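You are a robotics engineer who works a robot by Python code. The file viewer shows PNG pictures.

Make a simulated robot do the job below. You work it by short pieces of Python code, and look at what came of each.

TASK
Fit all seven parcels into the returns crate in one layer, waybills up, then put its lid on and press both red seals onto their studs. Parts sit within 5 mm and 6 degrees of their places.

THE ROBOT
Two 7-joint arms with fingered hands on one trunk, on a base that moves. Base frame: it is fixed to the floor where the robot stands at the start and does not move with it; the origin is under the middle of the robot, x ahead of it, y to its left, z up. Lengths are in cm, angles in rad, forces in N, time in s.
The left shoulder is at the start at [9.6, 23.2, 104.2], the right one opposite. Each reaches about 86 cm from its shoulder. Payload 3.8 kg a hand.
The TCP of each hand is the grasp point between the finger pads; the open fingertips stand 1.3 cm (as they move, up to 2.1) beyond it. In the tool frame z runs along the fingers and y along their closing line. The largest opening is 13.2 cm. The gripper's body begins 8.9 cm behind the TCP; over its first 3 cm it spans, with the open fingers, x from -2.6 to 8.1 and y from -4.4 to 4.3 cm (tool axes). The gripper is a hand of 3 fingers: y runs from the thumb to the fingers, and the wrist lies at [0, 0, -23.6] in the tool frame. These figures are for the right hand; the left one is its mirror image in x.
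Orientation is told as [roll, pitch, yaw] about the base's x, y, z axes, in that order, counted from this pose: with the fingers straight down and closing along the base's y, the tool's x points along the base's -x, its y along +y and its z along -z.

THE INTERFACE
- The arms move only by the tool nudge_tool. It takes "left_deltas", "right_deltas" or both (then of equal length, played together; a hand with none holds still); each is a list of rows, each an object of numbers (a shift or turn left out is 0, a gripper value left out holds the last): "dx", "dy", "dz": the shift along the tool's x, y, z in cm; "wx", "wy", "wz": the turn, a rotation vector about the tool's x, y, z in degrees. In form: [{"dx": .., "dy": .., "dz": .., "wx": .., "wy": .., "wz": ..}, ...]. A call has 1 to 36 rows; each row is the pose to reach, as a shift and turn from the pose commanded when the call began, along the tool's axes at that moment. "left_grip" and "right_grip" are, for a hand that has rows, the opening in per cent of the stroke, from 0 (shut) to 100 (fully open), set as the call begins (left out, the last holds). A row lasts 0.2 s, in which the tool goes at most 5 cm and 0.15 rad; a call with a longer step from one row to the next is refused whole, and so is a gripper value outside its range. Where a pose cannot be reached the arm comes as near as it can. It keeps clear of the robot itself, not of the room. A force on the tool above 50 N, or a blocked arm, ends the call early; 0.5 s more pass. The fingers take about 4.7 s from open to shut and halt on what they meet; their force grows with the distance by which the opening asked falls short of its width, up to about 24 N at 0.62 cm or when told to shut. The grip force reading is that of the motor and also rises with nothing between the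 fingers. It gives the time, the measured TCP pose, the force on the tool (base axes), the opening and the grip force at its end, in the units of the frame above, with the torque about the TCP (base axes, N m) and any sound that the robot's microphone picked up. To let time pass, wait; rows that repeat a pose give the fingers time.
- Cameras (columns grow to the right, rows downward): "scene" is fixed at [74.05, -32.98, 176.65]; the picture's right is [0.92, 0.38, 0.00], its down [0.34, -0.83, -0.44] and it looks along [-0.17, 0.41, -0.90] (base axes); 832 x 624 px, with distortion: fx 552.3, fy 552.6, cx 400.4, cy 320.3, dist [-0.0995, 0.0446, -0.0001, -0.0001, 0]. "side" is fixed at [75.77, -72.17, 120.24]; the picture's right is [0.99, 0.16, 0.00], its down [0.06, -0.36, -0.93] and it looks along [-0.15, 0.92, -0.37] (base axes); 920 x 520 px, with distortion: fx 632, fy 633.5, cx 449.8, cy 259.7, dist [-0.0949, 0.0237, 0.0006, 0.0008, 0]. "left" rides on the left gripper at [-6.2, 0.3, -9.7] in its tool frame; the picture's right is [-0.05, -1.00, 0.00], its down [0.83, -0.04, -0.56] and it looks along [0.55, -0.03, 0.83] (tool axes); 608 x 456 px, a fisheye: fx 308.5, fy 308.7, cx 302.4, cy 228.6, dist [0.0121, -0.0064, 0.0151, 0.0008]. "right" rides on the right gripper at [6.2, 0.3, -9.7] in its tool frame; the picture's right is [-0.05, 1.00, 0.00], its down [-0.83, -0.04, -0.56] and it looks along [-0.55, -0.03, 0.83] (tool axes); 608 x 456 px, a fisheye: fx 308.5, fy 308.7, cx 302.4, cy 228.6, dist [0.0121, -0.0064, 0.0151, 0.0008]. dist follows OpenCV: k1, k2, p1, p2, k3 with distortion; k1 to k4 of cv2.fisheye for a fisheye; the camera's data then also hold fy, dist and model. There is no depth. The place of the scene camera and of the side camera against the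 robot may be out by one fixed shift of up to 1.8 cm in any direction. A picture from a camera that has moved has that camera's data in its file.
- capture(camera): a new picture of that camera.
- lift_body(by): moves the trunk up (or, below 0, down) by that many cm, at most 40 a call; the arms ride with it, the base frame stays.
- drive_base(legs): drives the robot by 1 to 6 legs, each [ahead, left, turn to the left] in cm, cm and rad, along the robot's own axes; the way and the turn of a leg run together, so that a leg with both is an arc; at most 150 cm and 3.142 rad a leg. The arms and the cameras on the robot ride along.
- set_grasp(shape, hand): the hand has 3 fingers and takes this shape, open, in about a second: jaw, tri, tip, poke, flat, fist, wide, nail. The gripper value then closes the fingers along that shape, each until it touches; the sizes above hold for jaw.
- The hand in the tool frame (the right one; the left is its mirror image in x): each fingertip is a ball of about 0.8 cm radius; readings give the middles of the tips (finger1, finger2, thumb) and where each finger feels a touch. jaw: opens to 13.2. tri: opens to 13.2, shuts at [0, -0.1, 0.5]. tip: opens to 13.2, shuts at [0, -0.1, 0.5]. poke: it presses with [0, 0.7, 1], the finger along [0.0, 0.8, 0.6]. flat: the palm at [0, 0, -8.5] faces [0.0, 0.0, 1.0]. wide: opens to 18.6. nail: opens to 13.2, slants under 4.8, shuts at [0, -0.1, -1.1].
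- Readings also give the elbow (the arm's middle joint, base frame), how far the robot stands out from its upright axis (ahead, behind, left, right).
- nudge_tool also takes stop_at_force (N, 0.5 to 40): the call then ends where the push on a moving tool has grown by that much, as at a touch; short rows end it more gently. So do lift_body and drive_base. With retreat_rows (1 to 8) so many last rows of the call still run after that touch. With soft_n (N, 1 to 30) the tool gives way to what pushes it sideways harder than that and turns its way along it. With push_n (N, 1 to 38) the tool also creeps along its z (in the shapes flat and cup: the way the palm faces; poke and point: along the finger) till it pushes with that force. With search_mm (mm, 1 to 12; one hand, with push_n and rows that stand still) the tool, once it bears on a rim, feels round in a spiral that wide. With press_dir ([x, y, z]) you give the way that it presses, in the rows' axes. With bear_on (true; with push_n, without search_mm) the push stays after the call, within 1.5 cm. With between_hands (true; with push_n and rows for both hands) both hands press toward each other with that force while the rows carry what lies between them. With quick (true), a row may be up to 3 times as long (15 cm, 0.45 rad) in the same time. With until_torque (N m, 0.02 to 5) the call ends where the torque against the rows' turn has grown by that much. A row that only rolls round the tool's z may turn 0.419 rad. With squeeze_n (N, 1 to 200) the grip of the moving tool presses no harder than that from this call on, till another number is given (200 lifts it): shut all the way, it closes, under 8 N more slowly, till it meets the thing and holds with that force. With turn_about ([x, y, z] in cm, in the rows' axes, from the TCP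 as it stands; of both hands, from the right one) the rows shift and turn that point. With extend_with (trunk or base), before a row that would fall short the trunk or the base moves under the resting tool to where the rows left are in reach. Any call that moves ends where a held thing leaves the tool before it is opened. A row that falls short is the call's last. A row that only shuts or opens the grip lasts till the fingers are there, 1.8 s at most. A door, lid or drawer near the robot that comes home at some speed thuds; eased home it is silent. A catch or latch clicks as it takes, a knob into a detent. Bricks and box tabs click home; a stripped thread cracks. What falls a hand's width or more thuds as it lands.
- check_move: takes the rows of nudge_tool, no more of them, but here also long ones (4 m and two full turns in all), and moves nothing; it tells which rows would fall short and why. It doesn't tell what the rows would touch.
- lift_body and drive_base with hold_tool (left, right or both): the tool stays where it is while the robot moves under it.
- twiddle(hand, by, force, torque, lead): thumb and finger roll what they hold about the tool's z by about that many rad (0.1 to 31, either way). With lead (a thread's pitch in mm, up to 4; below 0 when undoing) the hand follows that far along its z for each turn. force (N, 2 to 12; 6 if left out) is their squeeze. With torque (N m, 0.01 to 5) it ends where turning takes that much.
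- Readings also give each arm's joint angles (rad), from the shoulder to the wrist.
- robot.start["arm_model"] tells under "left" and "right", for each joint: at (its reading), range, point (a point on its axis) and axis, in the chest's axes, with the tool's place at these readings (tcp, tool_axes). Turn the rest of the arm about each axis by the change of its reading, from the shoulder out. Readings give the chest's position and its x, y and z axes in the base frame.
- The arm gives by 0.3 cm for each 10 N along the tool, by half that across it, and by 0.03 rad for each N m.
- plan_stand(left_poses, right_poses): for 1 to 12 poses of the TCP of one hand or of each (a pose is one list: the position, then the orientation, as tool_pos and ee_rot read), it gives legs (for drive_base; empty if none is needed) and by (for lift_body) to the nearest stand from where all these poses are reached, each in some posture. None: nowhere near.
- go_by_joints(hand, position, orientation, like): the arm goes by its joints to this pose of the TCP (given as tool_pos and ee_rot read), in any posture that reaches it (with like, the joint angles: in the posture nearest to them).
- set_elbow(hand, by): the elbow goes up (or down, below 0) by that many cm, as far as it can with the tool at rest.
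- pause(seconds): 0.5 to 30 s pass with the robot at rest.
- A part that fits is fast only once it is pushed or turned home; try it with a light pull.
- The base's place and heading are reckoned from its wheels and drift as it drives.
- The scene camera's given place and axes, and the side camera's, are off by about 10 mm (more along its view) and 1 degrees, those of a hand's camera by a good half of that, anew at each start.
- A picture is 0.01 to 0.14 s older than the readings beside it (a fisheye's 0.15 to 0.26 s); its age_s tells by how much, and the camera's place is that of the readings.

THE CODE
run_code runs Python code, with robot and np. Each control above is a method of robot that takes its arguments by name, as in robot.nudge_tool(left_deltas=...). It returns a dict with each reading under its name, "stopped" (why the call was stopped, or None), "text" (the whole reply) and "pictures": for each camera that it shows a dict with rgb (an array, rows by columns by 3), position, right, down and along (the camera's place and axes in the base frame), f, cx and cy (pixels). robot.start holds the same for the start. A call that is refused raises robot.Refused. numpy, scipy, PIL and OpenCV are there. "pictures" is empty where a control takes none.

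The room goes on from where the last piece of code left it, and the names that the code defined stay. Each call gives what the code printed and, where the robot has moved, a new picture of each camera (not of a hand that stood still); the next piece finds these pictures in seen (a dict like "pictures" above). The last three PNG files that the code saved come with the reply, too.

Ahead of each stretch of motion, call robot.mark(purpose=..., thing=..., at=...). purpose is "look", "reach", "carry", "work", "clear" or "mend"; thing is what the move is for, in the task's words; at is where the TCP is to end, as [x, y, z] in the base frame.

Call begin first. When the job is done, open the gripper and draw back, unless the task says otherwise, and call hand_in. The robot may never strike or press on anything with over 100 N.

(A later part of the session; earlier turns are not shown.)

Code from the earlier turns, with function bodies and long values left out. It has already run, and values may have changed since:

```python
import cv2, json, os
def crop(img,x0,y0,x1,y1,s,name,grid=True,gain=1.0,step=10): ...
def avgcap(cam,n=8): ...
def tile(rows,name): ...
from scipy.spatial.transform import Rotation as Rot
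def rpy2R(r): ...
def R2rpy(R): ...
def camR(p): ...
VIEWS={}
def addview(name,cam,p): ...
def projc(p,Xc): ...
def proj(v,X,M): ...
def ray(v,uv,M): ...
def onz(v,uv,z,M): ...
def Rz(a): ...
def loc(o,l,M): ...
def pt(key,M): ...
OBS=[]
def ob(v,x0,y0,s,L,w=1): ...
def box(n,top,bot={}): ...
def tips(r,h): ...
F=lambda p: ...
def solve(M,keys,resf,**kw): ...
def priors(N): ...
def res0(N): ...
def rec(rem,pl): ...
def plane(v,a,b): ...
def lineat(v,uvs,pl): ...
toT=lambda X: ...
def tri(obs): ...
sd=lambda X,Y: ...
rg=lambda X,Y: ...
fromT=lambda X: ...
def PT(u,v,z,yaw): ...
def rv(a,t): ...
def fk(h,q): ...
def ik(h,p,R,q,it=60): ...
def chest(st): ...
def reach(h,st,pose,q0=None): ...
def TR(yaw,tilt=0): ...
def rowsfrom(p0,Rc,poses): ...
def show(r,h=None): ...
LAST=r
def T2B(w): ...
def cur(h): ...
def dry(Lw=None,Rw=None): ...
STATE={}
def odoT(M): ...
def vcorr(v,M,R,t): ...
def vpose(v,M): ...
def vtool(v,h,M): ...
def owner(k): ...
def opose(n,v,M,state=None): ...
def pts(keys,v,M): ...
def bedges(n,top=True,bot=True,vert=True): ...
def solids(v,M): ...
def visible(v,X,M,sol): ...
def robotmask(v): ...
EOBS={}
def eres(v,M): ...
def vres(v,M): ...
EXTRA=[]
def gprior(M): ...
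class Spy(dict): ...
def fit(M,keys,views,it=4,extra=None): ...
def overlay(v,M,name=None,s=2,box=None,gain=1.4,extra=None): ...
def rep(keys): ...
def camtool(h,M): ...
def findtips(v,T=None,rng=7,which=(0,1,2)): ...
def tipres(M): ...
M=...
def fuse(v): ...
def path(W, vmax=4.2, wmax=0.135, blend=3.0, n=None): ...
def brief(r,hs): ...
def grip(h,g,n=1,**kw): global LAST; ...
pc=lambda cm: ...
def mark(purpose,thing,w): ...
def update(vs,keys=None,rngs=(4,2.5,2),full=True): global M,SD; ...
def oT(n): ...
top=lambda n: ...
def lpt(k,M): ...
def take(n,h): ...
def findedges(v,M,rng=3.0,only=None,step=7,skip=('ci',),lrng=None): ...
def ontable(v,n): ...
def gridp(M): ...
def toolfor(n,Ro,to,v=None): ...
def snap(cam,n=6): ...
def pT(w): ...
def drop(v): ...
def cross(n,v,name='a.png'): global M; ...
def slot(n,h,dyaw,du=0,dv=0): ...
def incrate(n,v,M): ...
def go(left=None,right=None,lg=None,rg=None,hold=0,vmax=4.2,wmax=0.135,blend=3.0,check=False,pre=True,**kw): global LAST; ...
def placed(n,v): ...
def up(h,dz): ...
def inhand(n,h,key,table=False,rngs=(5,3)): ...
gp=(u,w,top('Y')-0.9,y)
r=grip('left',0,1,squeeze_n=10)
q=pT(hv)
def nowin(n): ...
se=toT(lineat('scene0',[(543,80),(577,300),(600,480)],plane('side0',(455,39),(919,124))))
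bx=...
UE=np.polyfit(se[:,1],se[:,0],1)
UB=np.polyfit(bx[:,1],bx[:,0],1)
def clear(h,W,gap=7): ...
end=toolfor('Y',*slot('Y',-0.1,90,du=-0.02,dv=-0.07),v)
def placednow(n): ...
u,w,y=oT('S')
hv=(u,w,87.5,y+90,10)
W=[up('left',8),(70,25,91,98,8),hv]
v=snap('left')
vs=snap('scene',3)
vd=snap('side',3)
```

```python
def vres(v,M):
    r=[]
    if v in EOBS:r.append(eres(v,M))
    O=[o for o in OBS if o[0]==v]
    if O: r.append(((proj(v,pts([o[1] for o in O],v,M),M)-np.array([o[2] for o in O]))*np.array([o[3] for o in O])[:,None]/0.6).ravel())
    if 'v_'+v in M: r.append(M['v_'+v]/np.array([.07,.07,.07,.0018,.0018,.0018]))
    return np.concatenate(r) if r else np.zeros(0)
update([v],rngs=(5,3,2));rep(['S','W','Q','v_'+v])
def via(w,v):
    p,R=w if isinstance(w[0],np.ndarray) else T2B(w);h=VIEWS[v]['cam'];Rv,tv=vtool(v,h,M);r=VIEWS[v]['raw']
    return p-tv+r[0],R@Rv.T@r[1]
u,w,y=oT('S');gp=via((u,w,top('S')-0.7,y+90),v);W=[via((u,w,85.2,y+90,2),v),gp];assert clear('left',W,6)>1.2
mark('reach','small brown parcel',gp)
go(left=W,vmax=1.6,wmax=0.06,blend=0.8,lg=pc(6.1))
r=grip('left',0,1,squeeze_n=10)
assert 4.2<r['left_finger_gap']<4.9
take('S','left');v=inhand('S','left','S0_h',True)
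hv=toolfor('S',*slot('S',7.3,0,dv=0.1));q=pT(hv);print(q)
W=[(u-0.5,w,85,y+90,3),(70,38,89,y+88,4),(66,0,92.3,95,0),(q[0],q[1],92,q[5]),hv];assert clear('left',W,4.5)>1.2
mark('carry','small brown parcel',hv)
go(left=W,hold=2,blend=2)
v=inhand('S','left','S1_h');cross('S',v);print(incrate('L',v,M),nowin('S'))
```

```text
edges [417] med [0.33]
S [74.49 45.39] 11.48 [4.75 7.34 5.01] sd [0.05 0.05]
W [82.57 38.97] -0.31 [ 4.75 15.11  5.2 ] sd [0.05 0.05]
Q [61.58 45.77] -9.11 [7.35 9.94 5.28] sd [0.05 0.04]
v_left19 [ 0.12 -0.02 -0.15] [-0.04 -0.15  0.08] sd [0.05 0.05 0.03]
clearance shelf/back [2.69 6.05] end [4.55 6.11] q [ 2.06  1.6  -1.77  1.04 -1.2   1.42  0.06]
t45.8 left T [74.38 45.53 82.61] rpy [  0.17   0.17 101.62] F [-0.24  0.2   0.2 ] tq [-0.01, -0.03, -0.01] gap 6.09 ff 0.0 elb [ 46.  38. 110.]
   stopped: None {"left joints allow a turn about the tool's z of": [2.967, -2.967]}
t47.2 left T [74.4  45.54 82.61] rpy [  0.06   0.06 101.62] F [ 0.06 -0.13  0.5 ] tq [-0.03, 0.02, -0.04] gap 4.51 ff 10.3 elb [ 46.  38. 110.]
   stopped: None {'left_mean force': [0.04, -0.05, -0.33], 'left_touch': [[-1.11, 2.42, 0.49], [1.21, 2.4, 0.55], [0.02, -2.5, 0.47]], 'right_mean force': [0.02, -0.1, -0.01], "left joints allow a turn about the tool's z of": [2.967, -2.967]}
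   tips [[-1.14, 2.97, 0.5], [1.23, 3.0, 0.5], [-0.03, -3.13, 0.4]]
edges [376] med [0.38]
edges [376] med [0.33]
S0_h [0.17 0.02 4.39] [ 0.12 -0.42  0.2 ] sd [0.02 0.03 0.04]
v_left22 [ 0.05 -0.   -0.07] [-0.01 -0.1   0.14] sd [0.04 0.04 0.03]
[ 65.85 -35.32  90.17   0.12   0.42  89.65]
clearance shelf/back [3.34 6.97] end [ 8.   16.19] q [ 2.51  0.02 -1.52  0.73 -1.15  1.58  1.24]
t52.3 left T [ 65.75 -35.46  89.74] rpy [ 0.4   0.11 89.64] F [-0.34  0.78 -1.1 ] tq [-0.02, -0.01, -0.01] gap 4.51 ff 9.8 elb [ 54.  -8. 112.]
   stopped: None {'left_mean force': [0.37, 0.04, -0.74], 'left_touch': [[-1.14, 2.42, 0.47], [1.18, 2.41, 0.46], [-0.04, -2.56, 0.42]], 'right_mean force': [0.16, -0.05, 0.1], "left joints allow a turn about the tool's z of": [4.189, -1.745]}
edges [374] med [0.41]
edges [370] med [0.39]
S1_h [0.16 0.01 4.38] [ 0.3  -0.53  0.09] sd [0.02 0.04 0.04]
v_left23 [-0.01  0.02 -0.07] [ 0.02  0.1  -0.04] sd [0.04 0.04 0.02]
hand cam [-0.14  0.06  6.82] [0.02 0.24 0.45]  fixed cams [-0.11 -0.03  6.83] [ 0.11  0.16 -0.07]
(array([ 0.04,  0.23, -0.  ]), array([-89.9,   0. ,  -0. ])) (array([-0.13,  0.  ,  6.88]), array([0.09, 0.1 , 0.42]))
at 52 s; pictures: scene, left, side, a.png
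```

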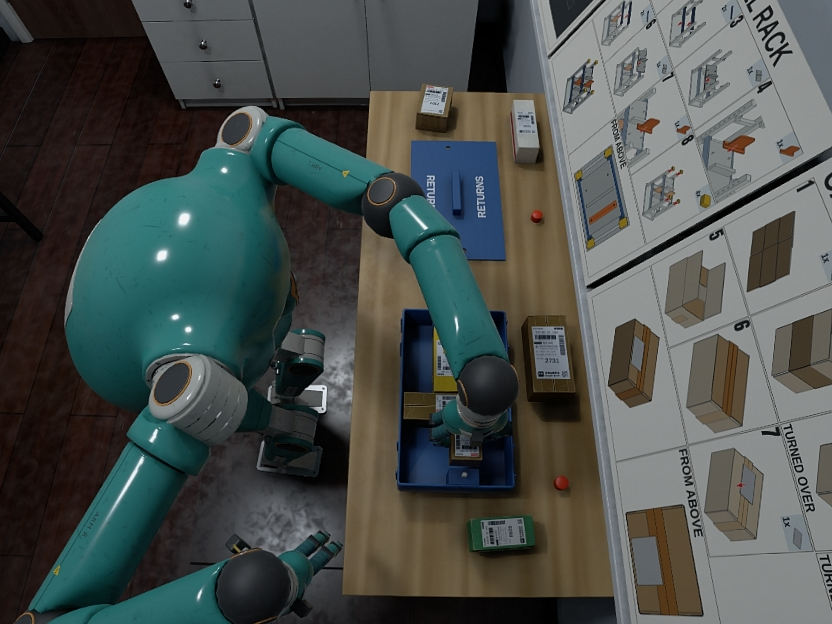

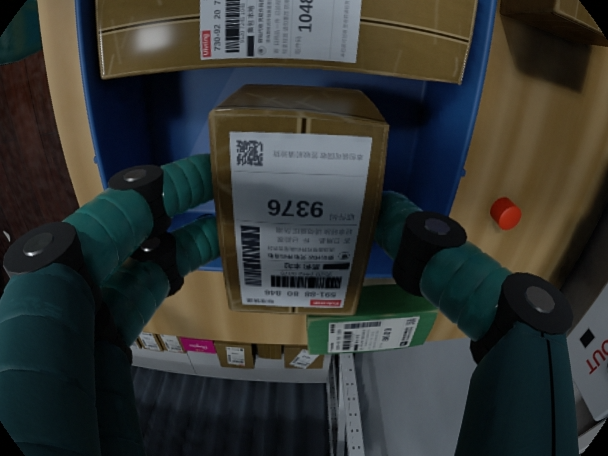

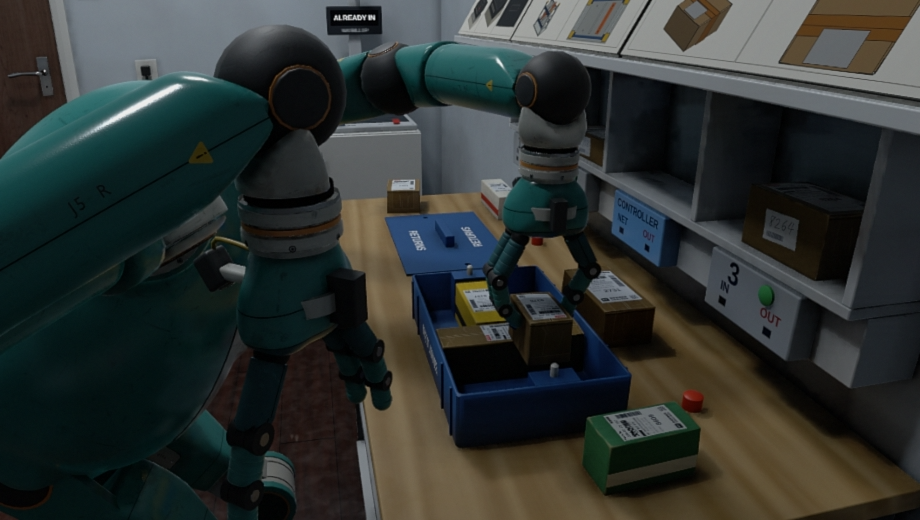

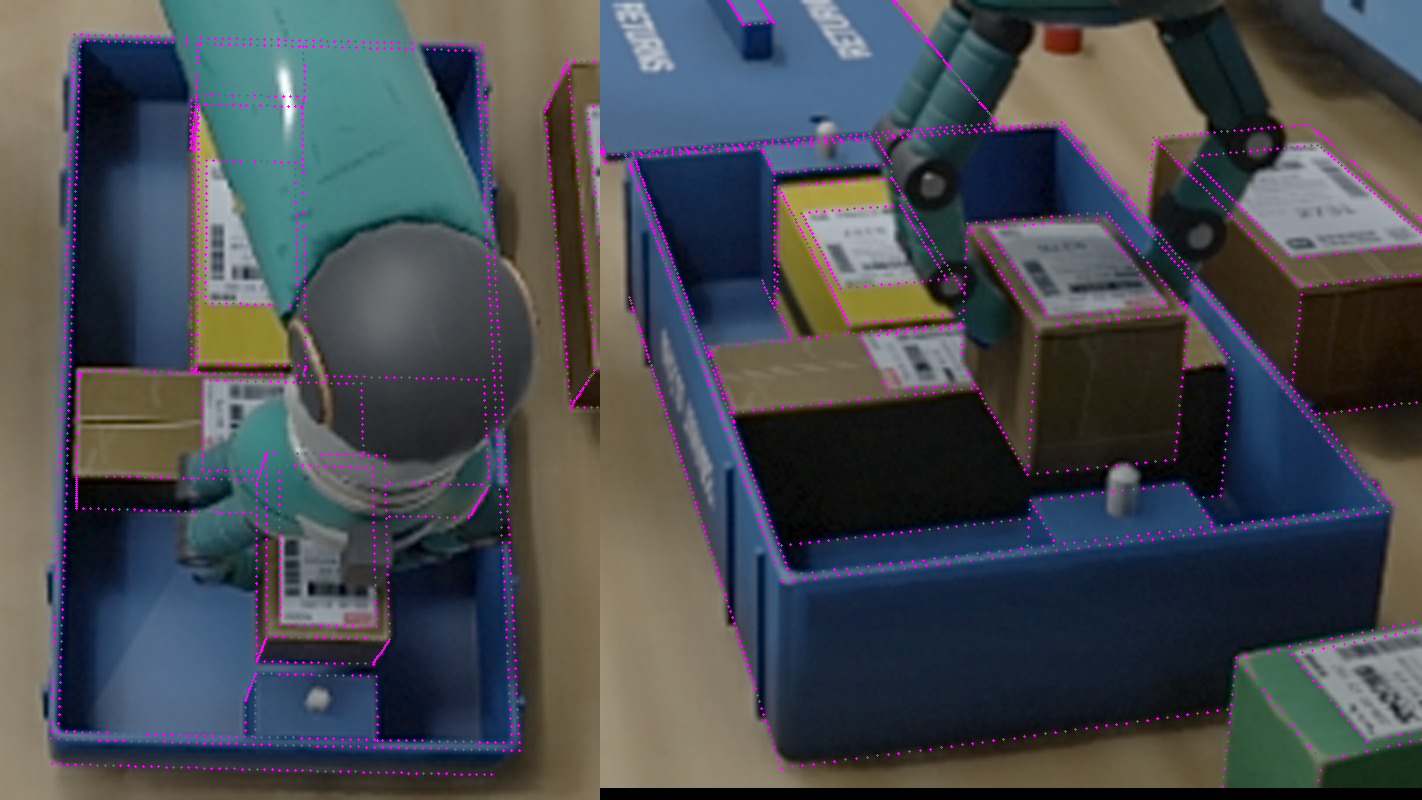

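```python
mark('carry','small brown parcel',toolfor('S',*slot('S',0,0),v))
r=go(left=[toolfor('S',*slot('S',6.55,0,dv=0.1),v),toolfor('S',*slot('S',0.5,0,dv=0.1),v)],vmax=0.5,wmax=0.02,blend=0.15,stop_at_force=3)
print(nowin('S'));assert not r['stopped']
v=inhand('S','left','S2_h');print(incrate('S',v,M))
go(left=[toolfor('S',*slot('S',-0.1,0,dv=0.15),v)],vmax=0.3,wmax=0.02,blend=0.1,stop_at_force=2.5);e=nowin('S');print(e)
assert e[0][2]<0.25 and abs(e[0][0])<0.15
placednow('S')
mark('clear','small brown parcel',cur('left'));grip('left',pc(6.2),1)
u,w,y=oT('Q');hv=(u,w,88,y+90)
go(left=[up('left',4.5)],vmax=3)
W=[(63.5,-28,91,89),(u,w-5,91,y+90),hv];assert clear('left',W)>1.5
mark('reach','square brown parcel',hv);go(left=W,blend=2.5,hold=1,lg=pc(9.4))
v=snap('left');vs=snap('scene',3);vd=snap('side',3);update([v,vs,vd]);rep(['Q','crate','v_'+v]);print([incrate(n,v,M) for n in 'LYS'])
```

```text
t55.7 left T [ 65.81 -35.31  83.46] rpy [-0.17  0.57 89.58] F [-0.47  0.18  0.1 ] tq [-0.02, -0.03, -0.03] gap 4.51 ff 9.6 elb [ 55.  -7. 109.]
   stopped: None {'left_touch': [[-1.11, 2.33, 0.49], [1.21, 2.36, 0.53], [-0.02, -2.49, 0.4]], "left joints allow a turn about the tool's z of": [4.189, -1.745]}
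(array([-0.02,  0.11,  0.6 ]), array([ 0.04, -0.47, -0.04]))
edges [452] med [0.36]
edges [446] med [0.32]
S2_h [ 0.2  -0.01  4.41] [ 0.42 -0.2   0.16] sd [0.03 0.04 0.04]
v_left26 [0.06 0.04 0.11] [ 0.01  0.01 -0.01] sd [0.03 0.03 0.02]
(array([0.02, 0.16, 0.68]), array([ 0.02, -0.53, -0.41]))
t57.3 left T [ 65.86 -35.18  82.88] rpy [ 0.4   0.34 89.7 ] F [ 0.35  0.08 -0.1 ] tq [-0.01, 0.0, -0.01] gap 4.51 ff 10.5 elb [ 55.  -7. 109.]
   stopped: stopped in row 5 (left hand): the force on the tool changed by as much as was asked; the commanded pose now lies on the row's line, as far along as the tool got {'left_touch': [[-1.13, 2.37, 0.54], [1.26, 2.41, 0.6], [0.03, -2.52, 0.38]], "left joints allow a turn about the tool's z of": [4.189, -1.745], 'stopped in row 5 (left hand)': "the force on the tool changed by as much as was asked; the commanded pose now lies on the row's line, as far along as the tool got"}
(array([0.01, 0.22, 0.  ]), array([ 0.1 , -0.02, -0.15]))
t58.5 left T [ 65.87 -35.18  82.88] rpy [ 0.4   0.34 89.7 ] F [-0.59 -0.41 -0.8 ] tq [0.04, -0.01, -0.04] gap 6.11 ff 0.1 elb [ 55.  -7. 109.]
   stopped: None {'left_mean force': [-0.2, 0.03, 0.29], 'right_mean force': [-0.09, 0.08, 0.06], "left joints allow a turn about the tool's z of": [4.189, -1.745]}
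   tips [[-1.13, 3.91, 0.52], [1.13, 3.93, 0.46], [-0.01, -4.02, 0.44]]
t59.6 left T [ 65.72 -35.26  87.44] rpy [ 0.4   0.34 89.7 ] F [-0.46 -0.9   1.2 ] tq [0.01, 0.0, -0.02] gap 6.16 ff 0.1 elb [ 55.  -7. 111.]
   stopped: None {"left joints allow a turn about the tool's z of": [4.189, -1.745]}
clearance shelf/back [ 8.44 15.18] end [12.15 18.42] q [ 2.21  2.06 -1.7   1.57 -1.33  1.56 -0.17]
t64.6 left T [61.84 45.71 88.  ] rpy [ 0.06 -0.06 80.82] F [ 0.24 -0.2   0.2 ] tq [-0.01, 0.0, 0.0] gap 9.2 ff 0.0 elb [ 32.  43. 111.]
   stopped: None {"left joints allow a turn about the tool's z of": [2.793, -3.142]}
edges [349, 481, 452] med [0.27, 0.29, 0.37]
Q [61.56 45.77] -9.07 [7.36 9.93 5.3 ] sd [0.04 0.03]
crate [ 64.6  -26.45] -0.56 [18.4  31.43  6.54  0.3   0.39] sd [0.03 0.03]
v_left27 [ 0.   -0.02 -0.02] [-0.07  0.06 -0.01] sd [0.03 0.03 0.03]
[(array([ 0.04,  0.23, -0.  ]), array([-89.89,   0.  ,  -0.  ])), (array([ 0.01,  0.06, -0.  ]), array([89.95,  0.  , -0.  ])), (array([ 0.04,  0.22, -0.  ]), array([ 0.02,  0.  , -0.  ]))]
at 65 s; pictures: scene, left, side
```

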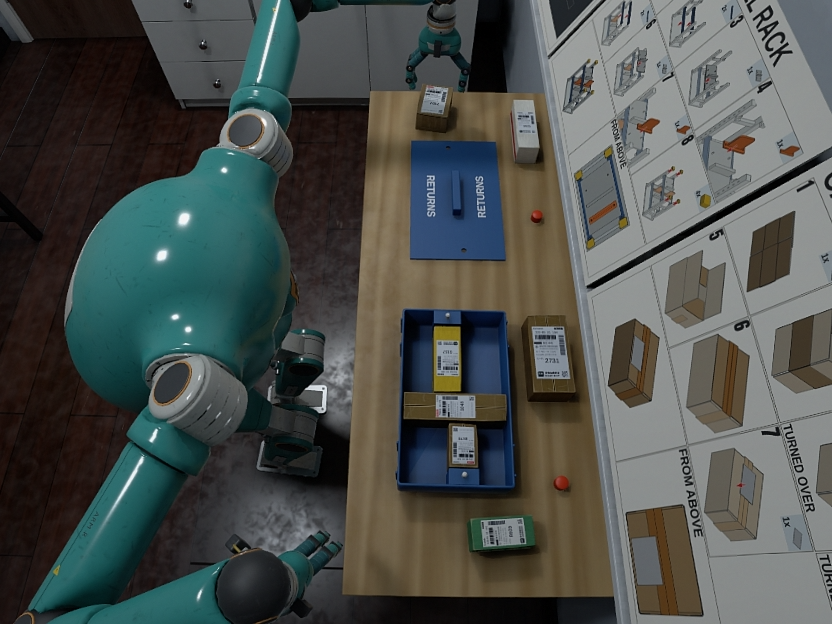

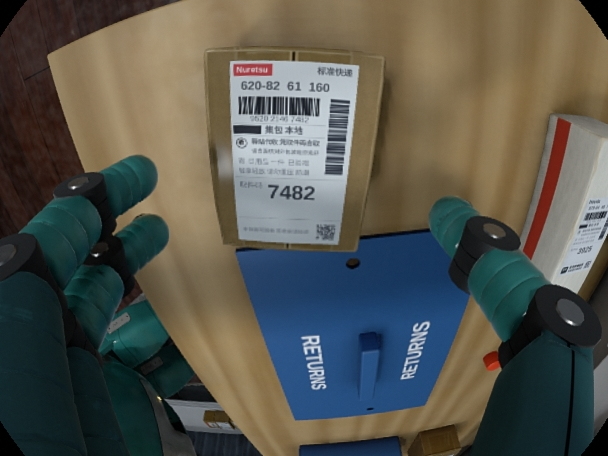

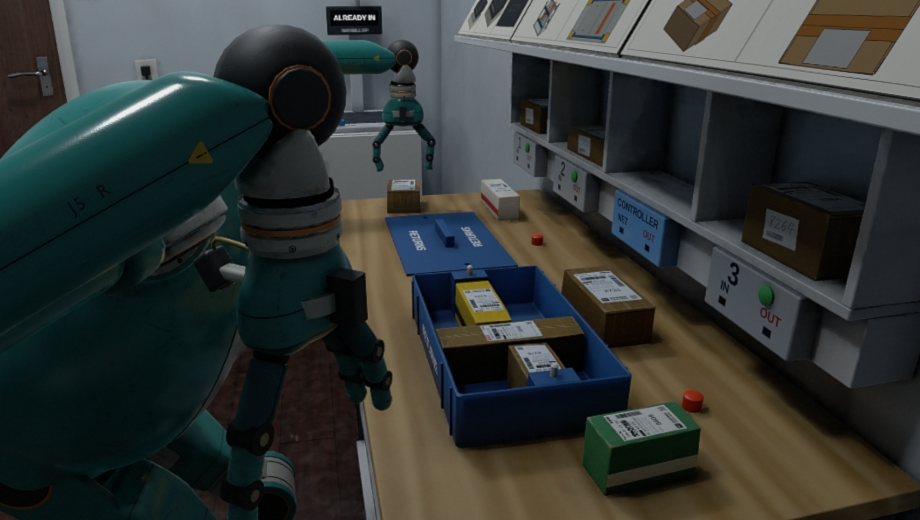

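```python
u,w,y=oT('Q');gp=via((u,w,top('Q')-0.22,y+90),v)
mark('reach','square brown parcel',gp)
go(left=[via((u,w,86,y+90),v),gp],vmax=2,wmax=0.06,blend=1)
print(pT(gp))
r=grip('left',0,1,squeeze_n=10)
assert 6.8<r['left_finger_gap']<7.6
take('Q','left');v=inhand('Q','left','Q0_h',True)
print('tip depth',M['Q'][5]-M['Q0_h'][2]+np.array(LAST['left_fingertips'])[:,2])
assert M['Q'][5]-M['Q0_h'][2]>-0.05
hv=toolfor('Q',*slot('Q',7.4,0,du=0.05,dv=0.2));q=pT(hv);print(q)
W=[up('left',5),(60.5,10,92.5,85),(q[0],q[1],93.3,q[5]),hv]
W.insert(2,(60,-5,93.3,87))
mark('carry','square brown parcel',hv)
go(left=W,hold=2,blend=2,vmax=3.6)
v=inhand('Q','left','Q1_h');cross('Q',v,None);print(nowin('Q'))
```

```text
t65.9 left T [61.48 45.95 83.16] rpy [ 0.06 -0.06 80.82] F [-0.95  0.05  0.2 ] tq [-0.02, 0.02, 0.01] gap 9.2 ff 0.1 elb [ 32.  43. 111.]
   stopped: None {"left joints allow a turn about the tool's z of": [2.793, -3.142]}
[61.54 45.82 83.15 -0.07 -0.1  80.91]
t67.7 left T [61.47 45.9  83.15] rpy [ 0.06 -0.06 80.82] F [-1.06 -0.23  0.7 ] tq [0.04, -0.01, -0.01] gap 6.95 ff 10.1 elb [ 32.  43. 111.]
   stopped: None {'left_mean force': [-0.24, -0.18, 0.25], 'left_touch': [[-1.22, 3.58, 0.48], [1.12, 3.55, 0.59], [0.02, -3.9, 0.47]], 'right_mean force': [-0.12, 0.09, 0.05], "left joints allow a turn about the tool's z of": [2.793, -3.142]}
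   tips [[-1.2, 4.15, 0.48], [1.19, 4.03, 0.5], [0.04, -4.64, 0.42]]
edges [322] med [0.38]
edges [325] med [0.3]
Q0_h [-0.03 -0.21  5.05] [ 0.33 -0.41 -0.29] sd [0.02 0.02 0.04]
v_left30 [ 0.04 -0.04 -0.09] [0.01 0.07 0.09] sd [0.04 0.04 0.03]
tip depth [0.73 0.75 0.67]
[ 59.13 -36.67  90.93   0.33   0.41  89.15]
t73.8 left T [ 59.2  -36.67  90.87] rpy [ 0.34  0.23 88.73] F [ 0.52 -0.31 -0.2 ] tq [-0.02, -0.01, 0.01] gap 6.95 ff 10.2 elb [ 54.  -7. 114.]
   stopped: None {'left_mean force': [-0.01, -0.35, -1.66], 'left_touch': [[-1.2, 3.5, 0.49], [1.09, 3.46, 0.54], [-0.02, -4.08, 0.46]], 'right_mean force': [-0.42, 0.03, 0.41], "left joints allow a turn about the tool's z of": [4.363, -1.92]}
edges [484] med [0.37]
edges [475] med [0.32]
Q1_h [-0.05 -0.3   5.06] [ 1.27 -0.48 -0.33] sd [0.02 0.03 0.04]
v_left31 [-0.08  0.04 -0.16] [ 0.01 -0.57 -0.09] sd [0.03 0.03 0.03]
hand cam [0.15 0.36 7.19] [-0.51 -1.47  0.06]  fixed cams [0.1  0.26 7.27] [-0.49  0.35 -0.12]
(array([0.19, 0.25, 7.32]), array([-0.4 , -0.93,  0.24]))
at 74 s; pictures: scene, left, side
```

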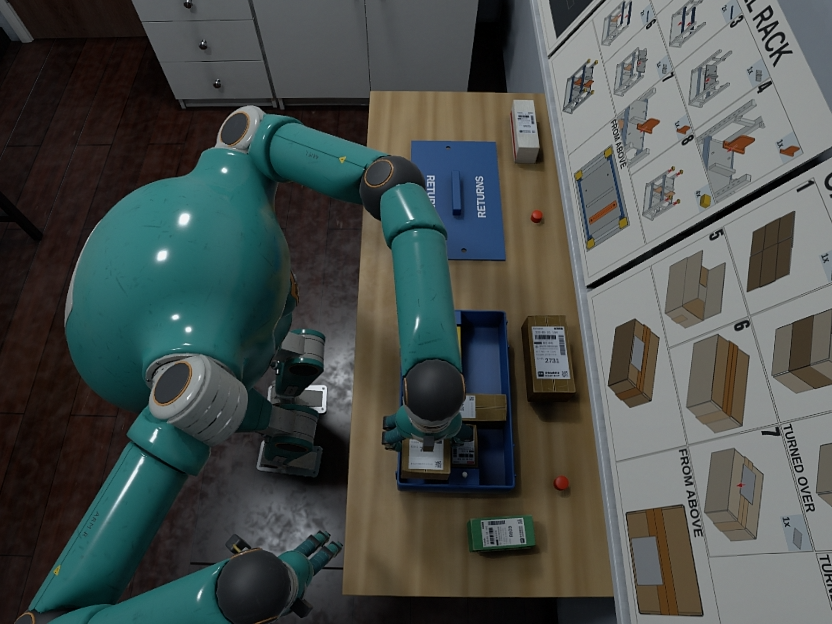

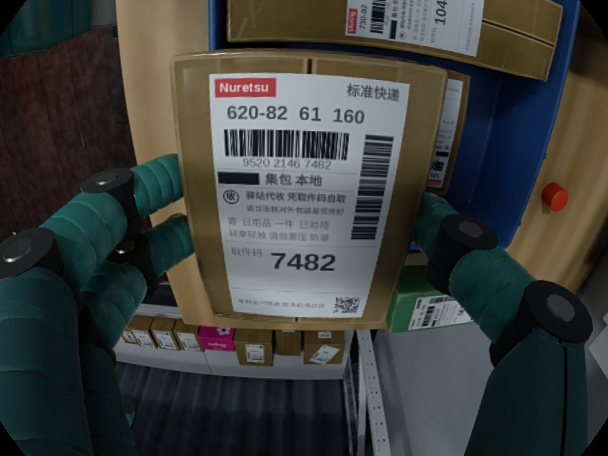

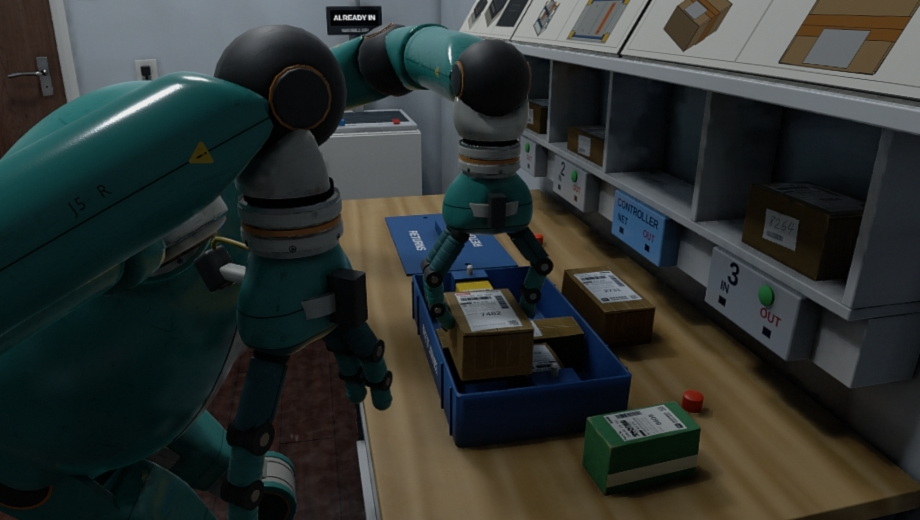

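```python
VIEWS[v]['skip']=['crate','G','S'];M['v_'+v][:]=0;update([v],rngs=(4,2.5));rep(['Q1_h','v_'+v,'zt']);print(incrate('Q',v,M))
rim=lambda:M['zt'][0]+M['crate'][5]
def lowpose(n,dyaw,du,dv,v=None,tipz=1.3,cl=0.15):
    p,R=toolfor(n,*slot(n,0,dyaw,du,dv),v);h=rim()+tipz+cl-p[2];print('left to slide',round(h,2));return p+[0,0,h],R
end=lowpose('Q',0,0.07,0.22)
mark('carry','square brown parcel',end)
r=go(left=[toolfor('Q',*slot('Q',6.8,0,0.07,0.22)),end],vmax=0.5,wmax=0.02,blend=0.15,stop_at_force=2.5)
print(nowin('Q'))
```

```text
edges [355] med [0.32]
Q1_h [-0.05 -0.3   5.06] [ 1.28 -0.47 -0.33] sd [0.02 0.03 0.04]
v_left31 [-0.07  0.05  0.  ] [-0.19 -0.1  -0.07] sd [0.04 0.03 0.04]
zt [78.09] [0.04]
(array([0.13, 0.35, 7.35]), array([-0.49, -0.96,  0.03]))
left to slide 2.54
t76.5 left T [ 59.   -36.74  86.1 ] rpy [ 1.49  0.29 89.3 ] F [ 0.43 -0.81 -1.9 ] tq [-0.01, 0.0, 0.04] gap 6.95 ff 10.2 elb [ 54.  -7. 112.]
   stopped: None {'left_touch': [[-1.23, 3.45, 0.43], [1.08, 3.54, 0.49], [0.0, -4.03, 0.41]], "left joints allow a turn about the tool's z of": [4.538, -1.571]}
(array([-0.11,  0.17,  2.56]), array([0.17, 0.22, 0.19]))
at 77 s; pictures: scene, left, side
```

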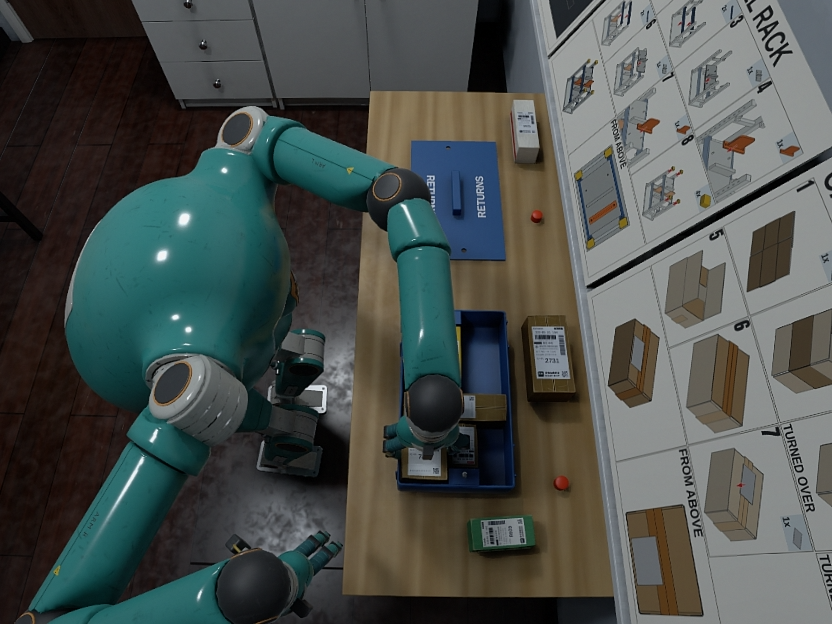

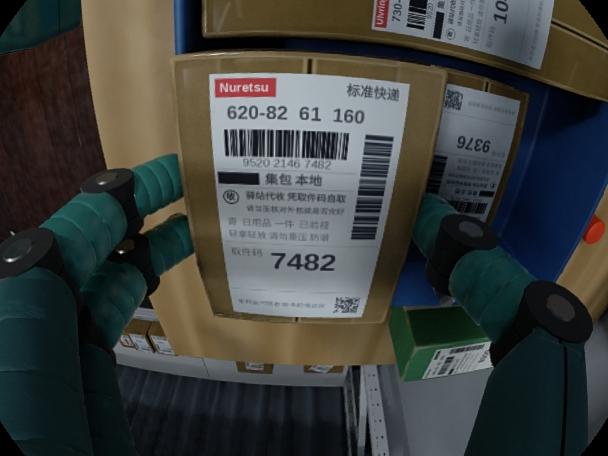

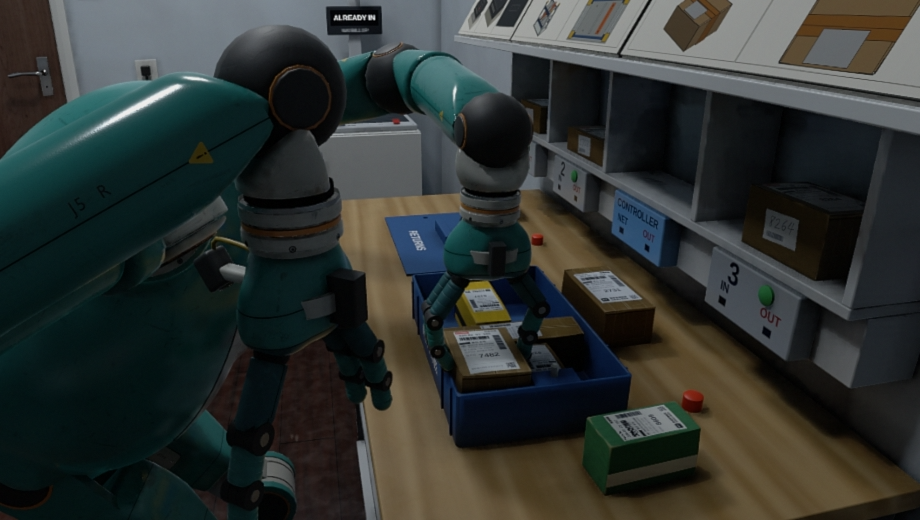

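```python
placednow('Q')
mark('clear','square brown parcel',up('left',4.5));r=grip('left',pc(8.0),1)
print([l for l in r['text'].split('\n') if not l.startswith(('left','right','chest','trunk','robot','stands'))])
go(left=[up('left',4.5)],vmax=3)
v=snap('left');update([v],['Q_p'],rngs=(6,4),full=False);update([v],rngs=(2.5,));print([incrate(n,v,M) for n in 'LYSQ'])
u,w,y=oT('W');hv=(u-1.5,w,87.5,y+180,22)
mark('reach','white parcel',hv)
LAST=robot.set_grasp(shape='wide',hand='left');print(LAST['left_fingertips'],LAST['left_finger_gap'])
W=[(62,-20,91,105,0),(74,28,90,170,15),hv];clear('left',W,18);go(left=W,check=True)
```

```text
t77.5 left T [ 59.01 -36.73  86.11] rpy [ 1.38  0.4  89.36] F [-0.05 -0.41  0.2 ] tq [-0.04, -0.04, 0.0] gap 7.82 ff 0.0 elb [ 54.  -7. 112.]
   stopped: None {'left_mean force': [-0.28, 0.05, -0.8], 'right_mean force': [-0.04, 0.0, -0.04], "left joints allow a turn about the tool's z of": [4.538, -1.571]}
   tips [[-1.28, 4.68, 0.56], [1.16, 4.68, 0.47], [0.06, -5.01, 0.39]]
['time_s: 77.5', 'stops so far: 1']
t78.7 left T [ 59.07 -36.84  90.6 ] rpy [ 1.43  0.46 89.24] F [0.2  0.24 0.4 ] tq [-0.02, 0.02, 0.04] gap 7.91 ff 0.0 elb [ 54.  -7. 114.]
   stopped: None {"left joints allow a turn about the tool's z of": [4.363, -1.92]}
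edges [540] med [0.5]
edges [539] med [0.4]
[(array([0.05, 0.23, 0.  ]), array([-89.8,   0. ,  -0. ])), (array([0.02, 0.05, 0.  ]), array([89.97,  0.  , -0.  ])), (array([0.06, 0.17, 0.  ]), array([-0.08,  0.  , -0.  ])), (array([0.19, 0.24, 0.  ]), array([-0.46,  0.  , -0.  ]))]
[[-1.19, 10.09, -1.13], [1.2, 9.93, -1.09], [0.01, -10.06, -1.21]] 18.42
clearance shelf/back [3.07 5.12] end [3.07 5.12] q [ 2.26  1.71 -1.84  1.38 -1.32  1.08  1.7 ]
22 every row is in reach
at 80 s; pictures: scene, left, side
```

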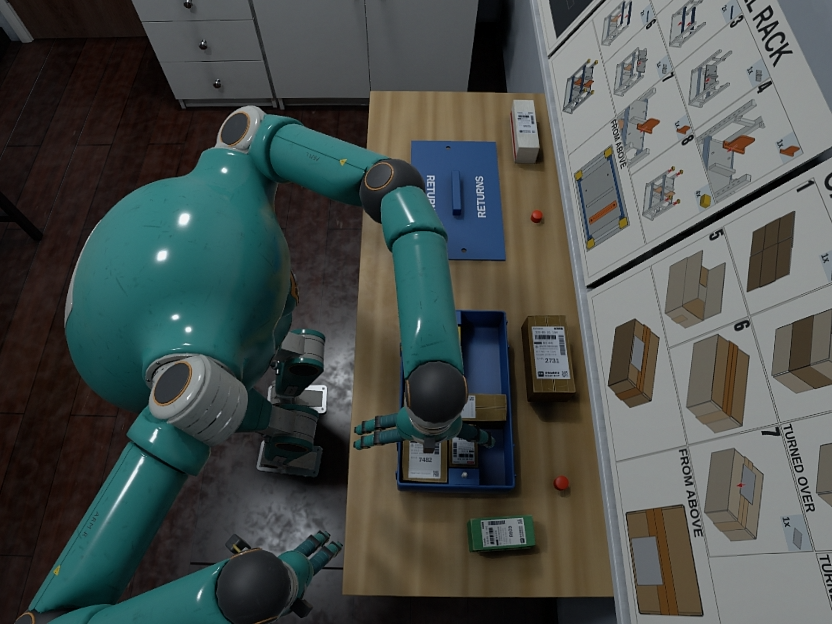

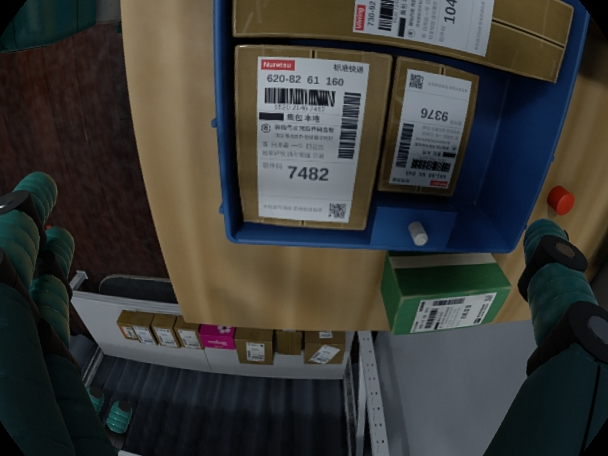

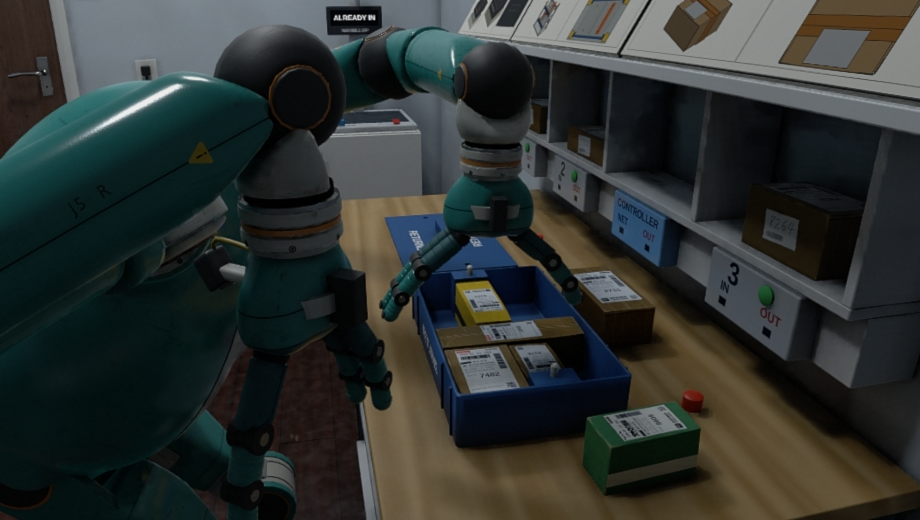

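```python
def tooly(h,uv,x):
    p=VIEWS[h+'1']['p'];K=np.array([[p['f'],0,p['cx']],[0,p['fy'],p['cy']],[0,0,1]]);n=cv2.fisheye.undistortPoints(np.array(uv,float).reshape(-1,1,2),K,np.array(p['dist'],float)).reshape(-1,2)
    R,t=camtool(h,M);d=np.c_[n,np.ones(len(n))]@R.T;return t+d*((x-t[0])/d[:,0])[:,None]
print('13.2 thumb',tooly('right',[(101,246),(89,310)],1.15),'finger',tooly('right',[(500,206),(524,269)],2.25))
print('18.4 thumb',tooly('left',[(562,247),(597,322)],-1.15),'finger',tooly('left',[(8,199)],-2.25))
print('9.2 thumb',tooly('left',[(494,230),(560,308)],-1.15),'finger',tooly('left',[(77,181),(8,254)],-2.25))
print('4.5 thumb',tooly('left',[(438,227),(539,299)],-1.15),'finger',tooly('left',[(134,174),(36,243)],-2.25))
go(left=W,blend=2.5,hold=1,lg=100*17.0/18.6)
print(LAST['left_fingertips'])
v=snap('left');update([v],rngs=(5,3,2));rep(['W','v_'+v]);overlay(v,M,'a.png',s=2);
```

```text
13.2 thumb [[ 1.15 -6.92 -1.96]
 [ 1.15 -5.6  -4.98]] finger [[ 2.25  6.73 -2.17]
 [ 2.25  5.7  -5.11]]
18.4 thumb [[-1.15 -7.88 -2.81]
 [-1.15 -6.7  -5.66]] finger [[-2.25  7.75 -3.05]]
9.2 thumb [[-1.15 -5.53 -2.04]
 [-1.15 -5.76 -5.1 ]] finger [[-2.25  5.8  -2.11]
 [-2.25  5.46 -5.17]]
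4.5 thumb [[-1.15 -3.67 -2.01]
 [-1.15 -5.28 -4.76]] finger [[-2.25  4.15 -1.78]
 [-2.25  4.97 -4.77]]
t84.4 left T [81.26 39.18 87.76] rpy [  0.    21.83 179.49] F [0.11 0.28 0.7 ] tq [0.0, 0.02, 0.01] gap 16.98 ff 0.1 elb [ 42.  39. 112.]
   stopped: None {"left joints allow a turn about the tool's z of": [4.712, -1.222]}
[[-1.18, 9.16, -0.67], [1.16, 9.34, -0.63], [0.06, -9.37, -0.92]]
edges [167] med [0.32]
W [82.57 38.99] -0.39 [ 4.77 15.1   5.22] sd [0.03 0.03]
v_left35 [ 0.04 -0.17  0.03] [-0.45  1.38 -0.16] sd [0.04 0.05 0.03]
at 84 s; pictures: scene, left, side, a.png
```

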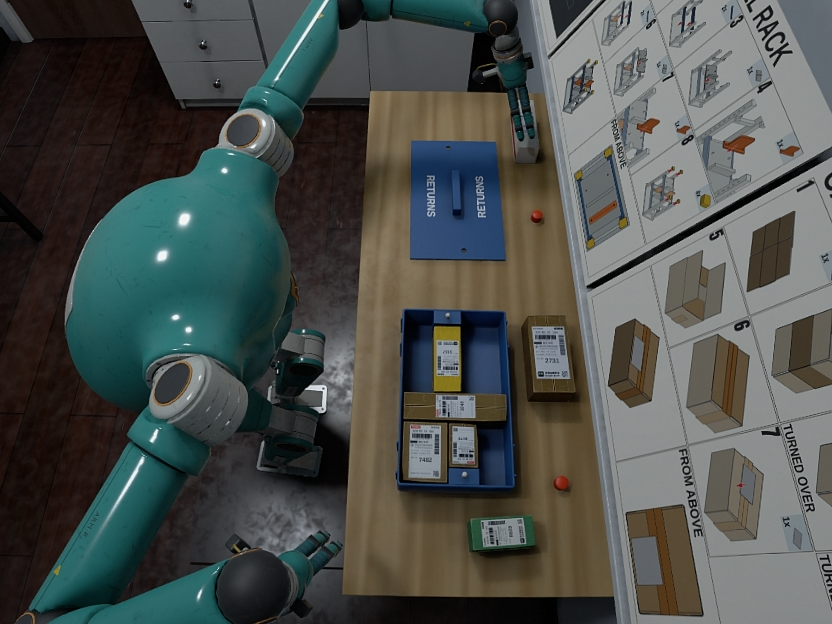

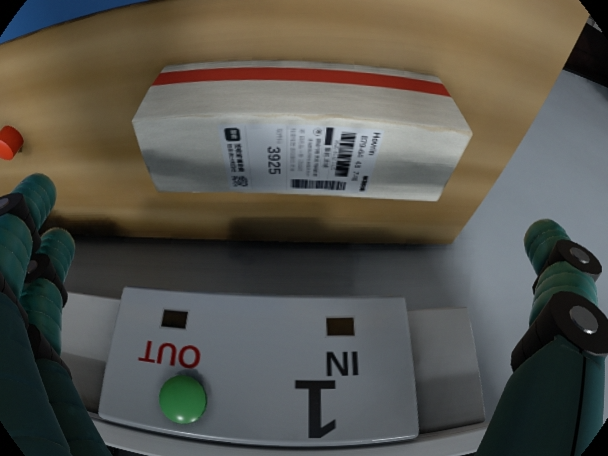

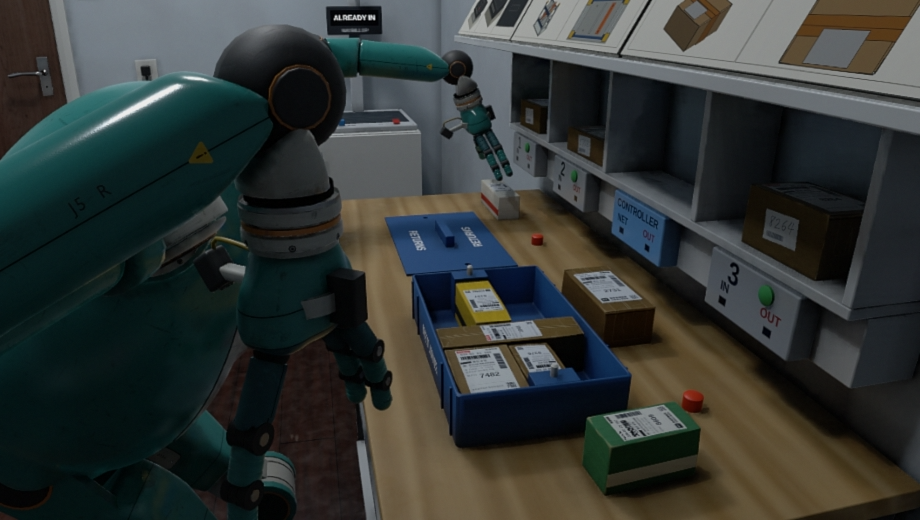

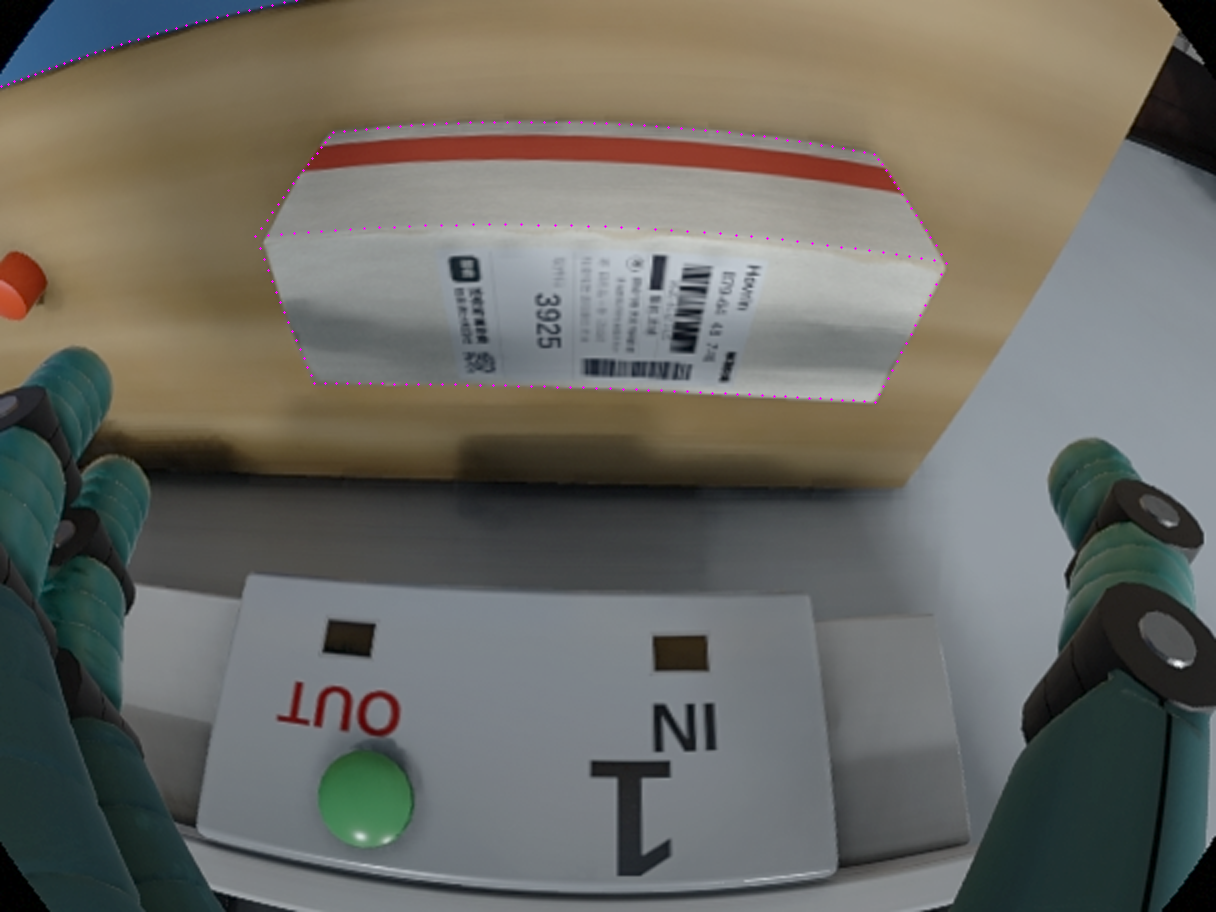

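```python
ob(v,0,0,2,box('W',{'--':(264,242),'-+':(946,268),'++':(877,404),'+-':(315,383)},{'--':(331,132),'-+':(877,152)}),0.6)
EOBS.pop(v);M['v_'+v][:]=0;M,SD=fit(M,list(M),list(VIEWS),2);rep(['W','v_'+v,'cam_left'])
update([v,'left19','left22'],rngs=(4,2.5));rep(['W','v_'+v,'cam_left','lid'])
print('17 thumb',tooly('left',[(579,255),(583,320)],-1.15))
for k in M:
    if k.startswith('v_'):print(k,toT(M[k][:3])[0],np.degrees(toT(M[k][3:])[0]))
print('box1',toT(onz(v,[(124,287),(405,297)],87.95,M)))
overlay(v,M,'a.png',s=2,box=(0,0,608,230));
```

```text
W [82.6  38.97] -0.37 [ 4.76 15.11  5.22] sd [0.03 0.03]
v_left35 [-0.07 -0.21 -0.04] [ 0.01  0.01 -0.05] sd [0.05 0.05 0.04]
cam_left [0.12 0.1  1.73] [-0.04  0.34  0.48] sd [0.02 0.02 0.03]
edges [171, 424, 376] med [0.35, 0.33, 0.34]
W [82.6  38.97] -0.4 [ 4.76 15.11  5.22] sd [0.03 0.03]
v_left35 [-0.13 -0.24 -0.  ] [-0.03 -0.03 -0.13] sd [0.04 0.04 0.02]
cam_left [0.12 0.1  1.73] [-0.04  0.33  0.48] sd [0.02 0.02 0.03]
lid [66.23 21.04] 0.36 [20.   33.04  0.4  -1.31  1.29 14.31] sd [0.03 0.02]
17 thumb [[-1.15 -8.39 -3.21]
 [-1.15 -6.26 -5.54]]
v_left0 [-0.06 -0.06  0.09] [-0.06 -0.08 -0.01]
v_right0 [ 0.03  0.03 -0.03] [-0.04  0.04 -0.04]
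v_left1 [-0.01 -0.01  0.06] [-0.01 -0.01 -0.  ]
v_right1 [ 0.14  0.07 -0.07] [0.01 0.01 0.04]
v_left2 [-0.05 -0.02  0.12] [ 0.04  0.08 -0.  ]
v_right3 [-0.06 -0.08  0.05] [ 0.   -0.11  0.  ]
v_left4 [-0.01  0.1  -0.03] [0.09 0.11 0.05]
v_left5 [-0.04 -0.01  0.12] [-0.04  0.09 -0.18]
v_left8 [ 0.03 -0.05  0.03] [ 0.04 -0.08 -0.28]
v_left9 [-0.01 -0.    0.09] [-0.11  0.08  0.06]
v_left12 [-0.04  0.03 -0.02] [0.01 0.04 0.07]
v_left13 [ 0.08 -0.02  0.  ] [ 0.02 -0.08  0.01]
v_left16 [-0.03  0.06  0.02] [ 0.16 -0.02  0.03]
v_left19 [ 0.11 -0.05 -0.1 ] [-0.03 -0.11  0.06]
v_left22 [ 0.07 -0.01 -0.06] [-0.02 -0.14  0.15]
v_left23 [-0.01 -0.01 -0.07] [ 0.06  0.11 -0.02]
v_left26 [ 0.08 -0.01  0.12] [ 0.03  0.01 -0.  ]
v_left27 [-0.   -0.01 -0.  ] [-0.02  0.08  0.  ]
v_left30 [ 0.03 -0.04 -0.09] [0.06 0.06 0.11]
v_left31 [-0.04  0.05  0.  ] [-0.19 -0.03 -0.04]
v_left34 [ 0.01  0.03 -0.11] [-0.27 -0.22 -0.06]
v_left35 [-0.2  -0.18 -0.  ] [-0.03 -0.02 -0.13]
box1 [[87.42 29.62 87.95]
 [87.22 44.55 87.95]]
at 84 s; pictures: a.png
```

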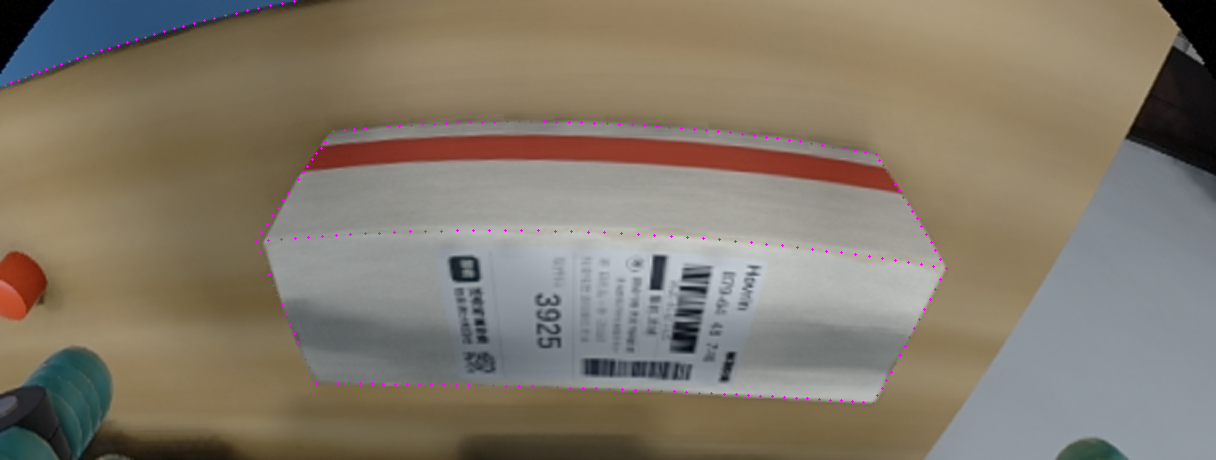

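```python
u,w,y=oT('W');gp=via((u-0.05,w,top('W')-1.25,y+180,4),v);W=[via((u-0.1,w,84.5,y+180,14),v),gp];assert clear('left',W,17)>0.2
mark('reach','white parcel',gp)
r=go(left=W,vmax=1.2,wmax=0.05,blend=0.8,stop_at_force=5);print(pT(gp));assert not r['stopped']
r=grip('left',0,2,squeeze_n=12)
take('W','left');v=inhand('W','left','W0_h',True);overlay(v,M,'a.png',s=2,box=(0,0,608,330));
```

```text
clearance shelf/back [2.19 0.12] end [4.27 0.12] q [ 2.14  1.35 -1.9   0.83 -1.09  1.33  1.45]
Traceback (most recent call last):
  File "code36", line 1, in <module>
    u,w,y=oT('W');gp=via((u-0.05,w,top('W')-1.25,y+180,4),v);W=[via((u-0.1,w,84.5,y+180,14),v),gp];assert clear('left',W,17)>0.2
                                                                                                          ^^^^^^^^^^^^^^^^^^^^^^
AssertionError
at 84 s; pictures: none, as the robot has not moved
```

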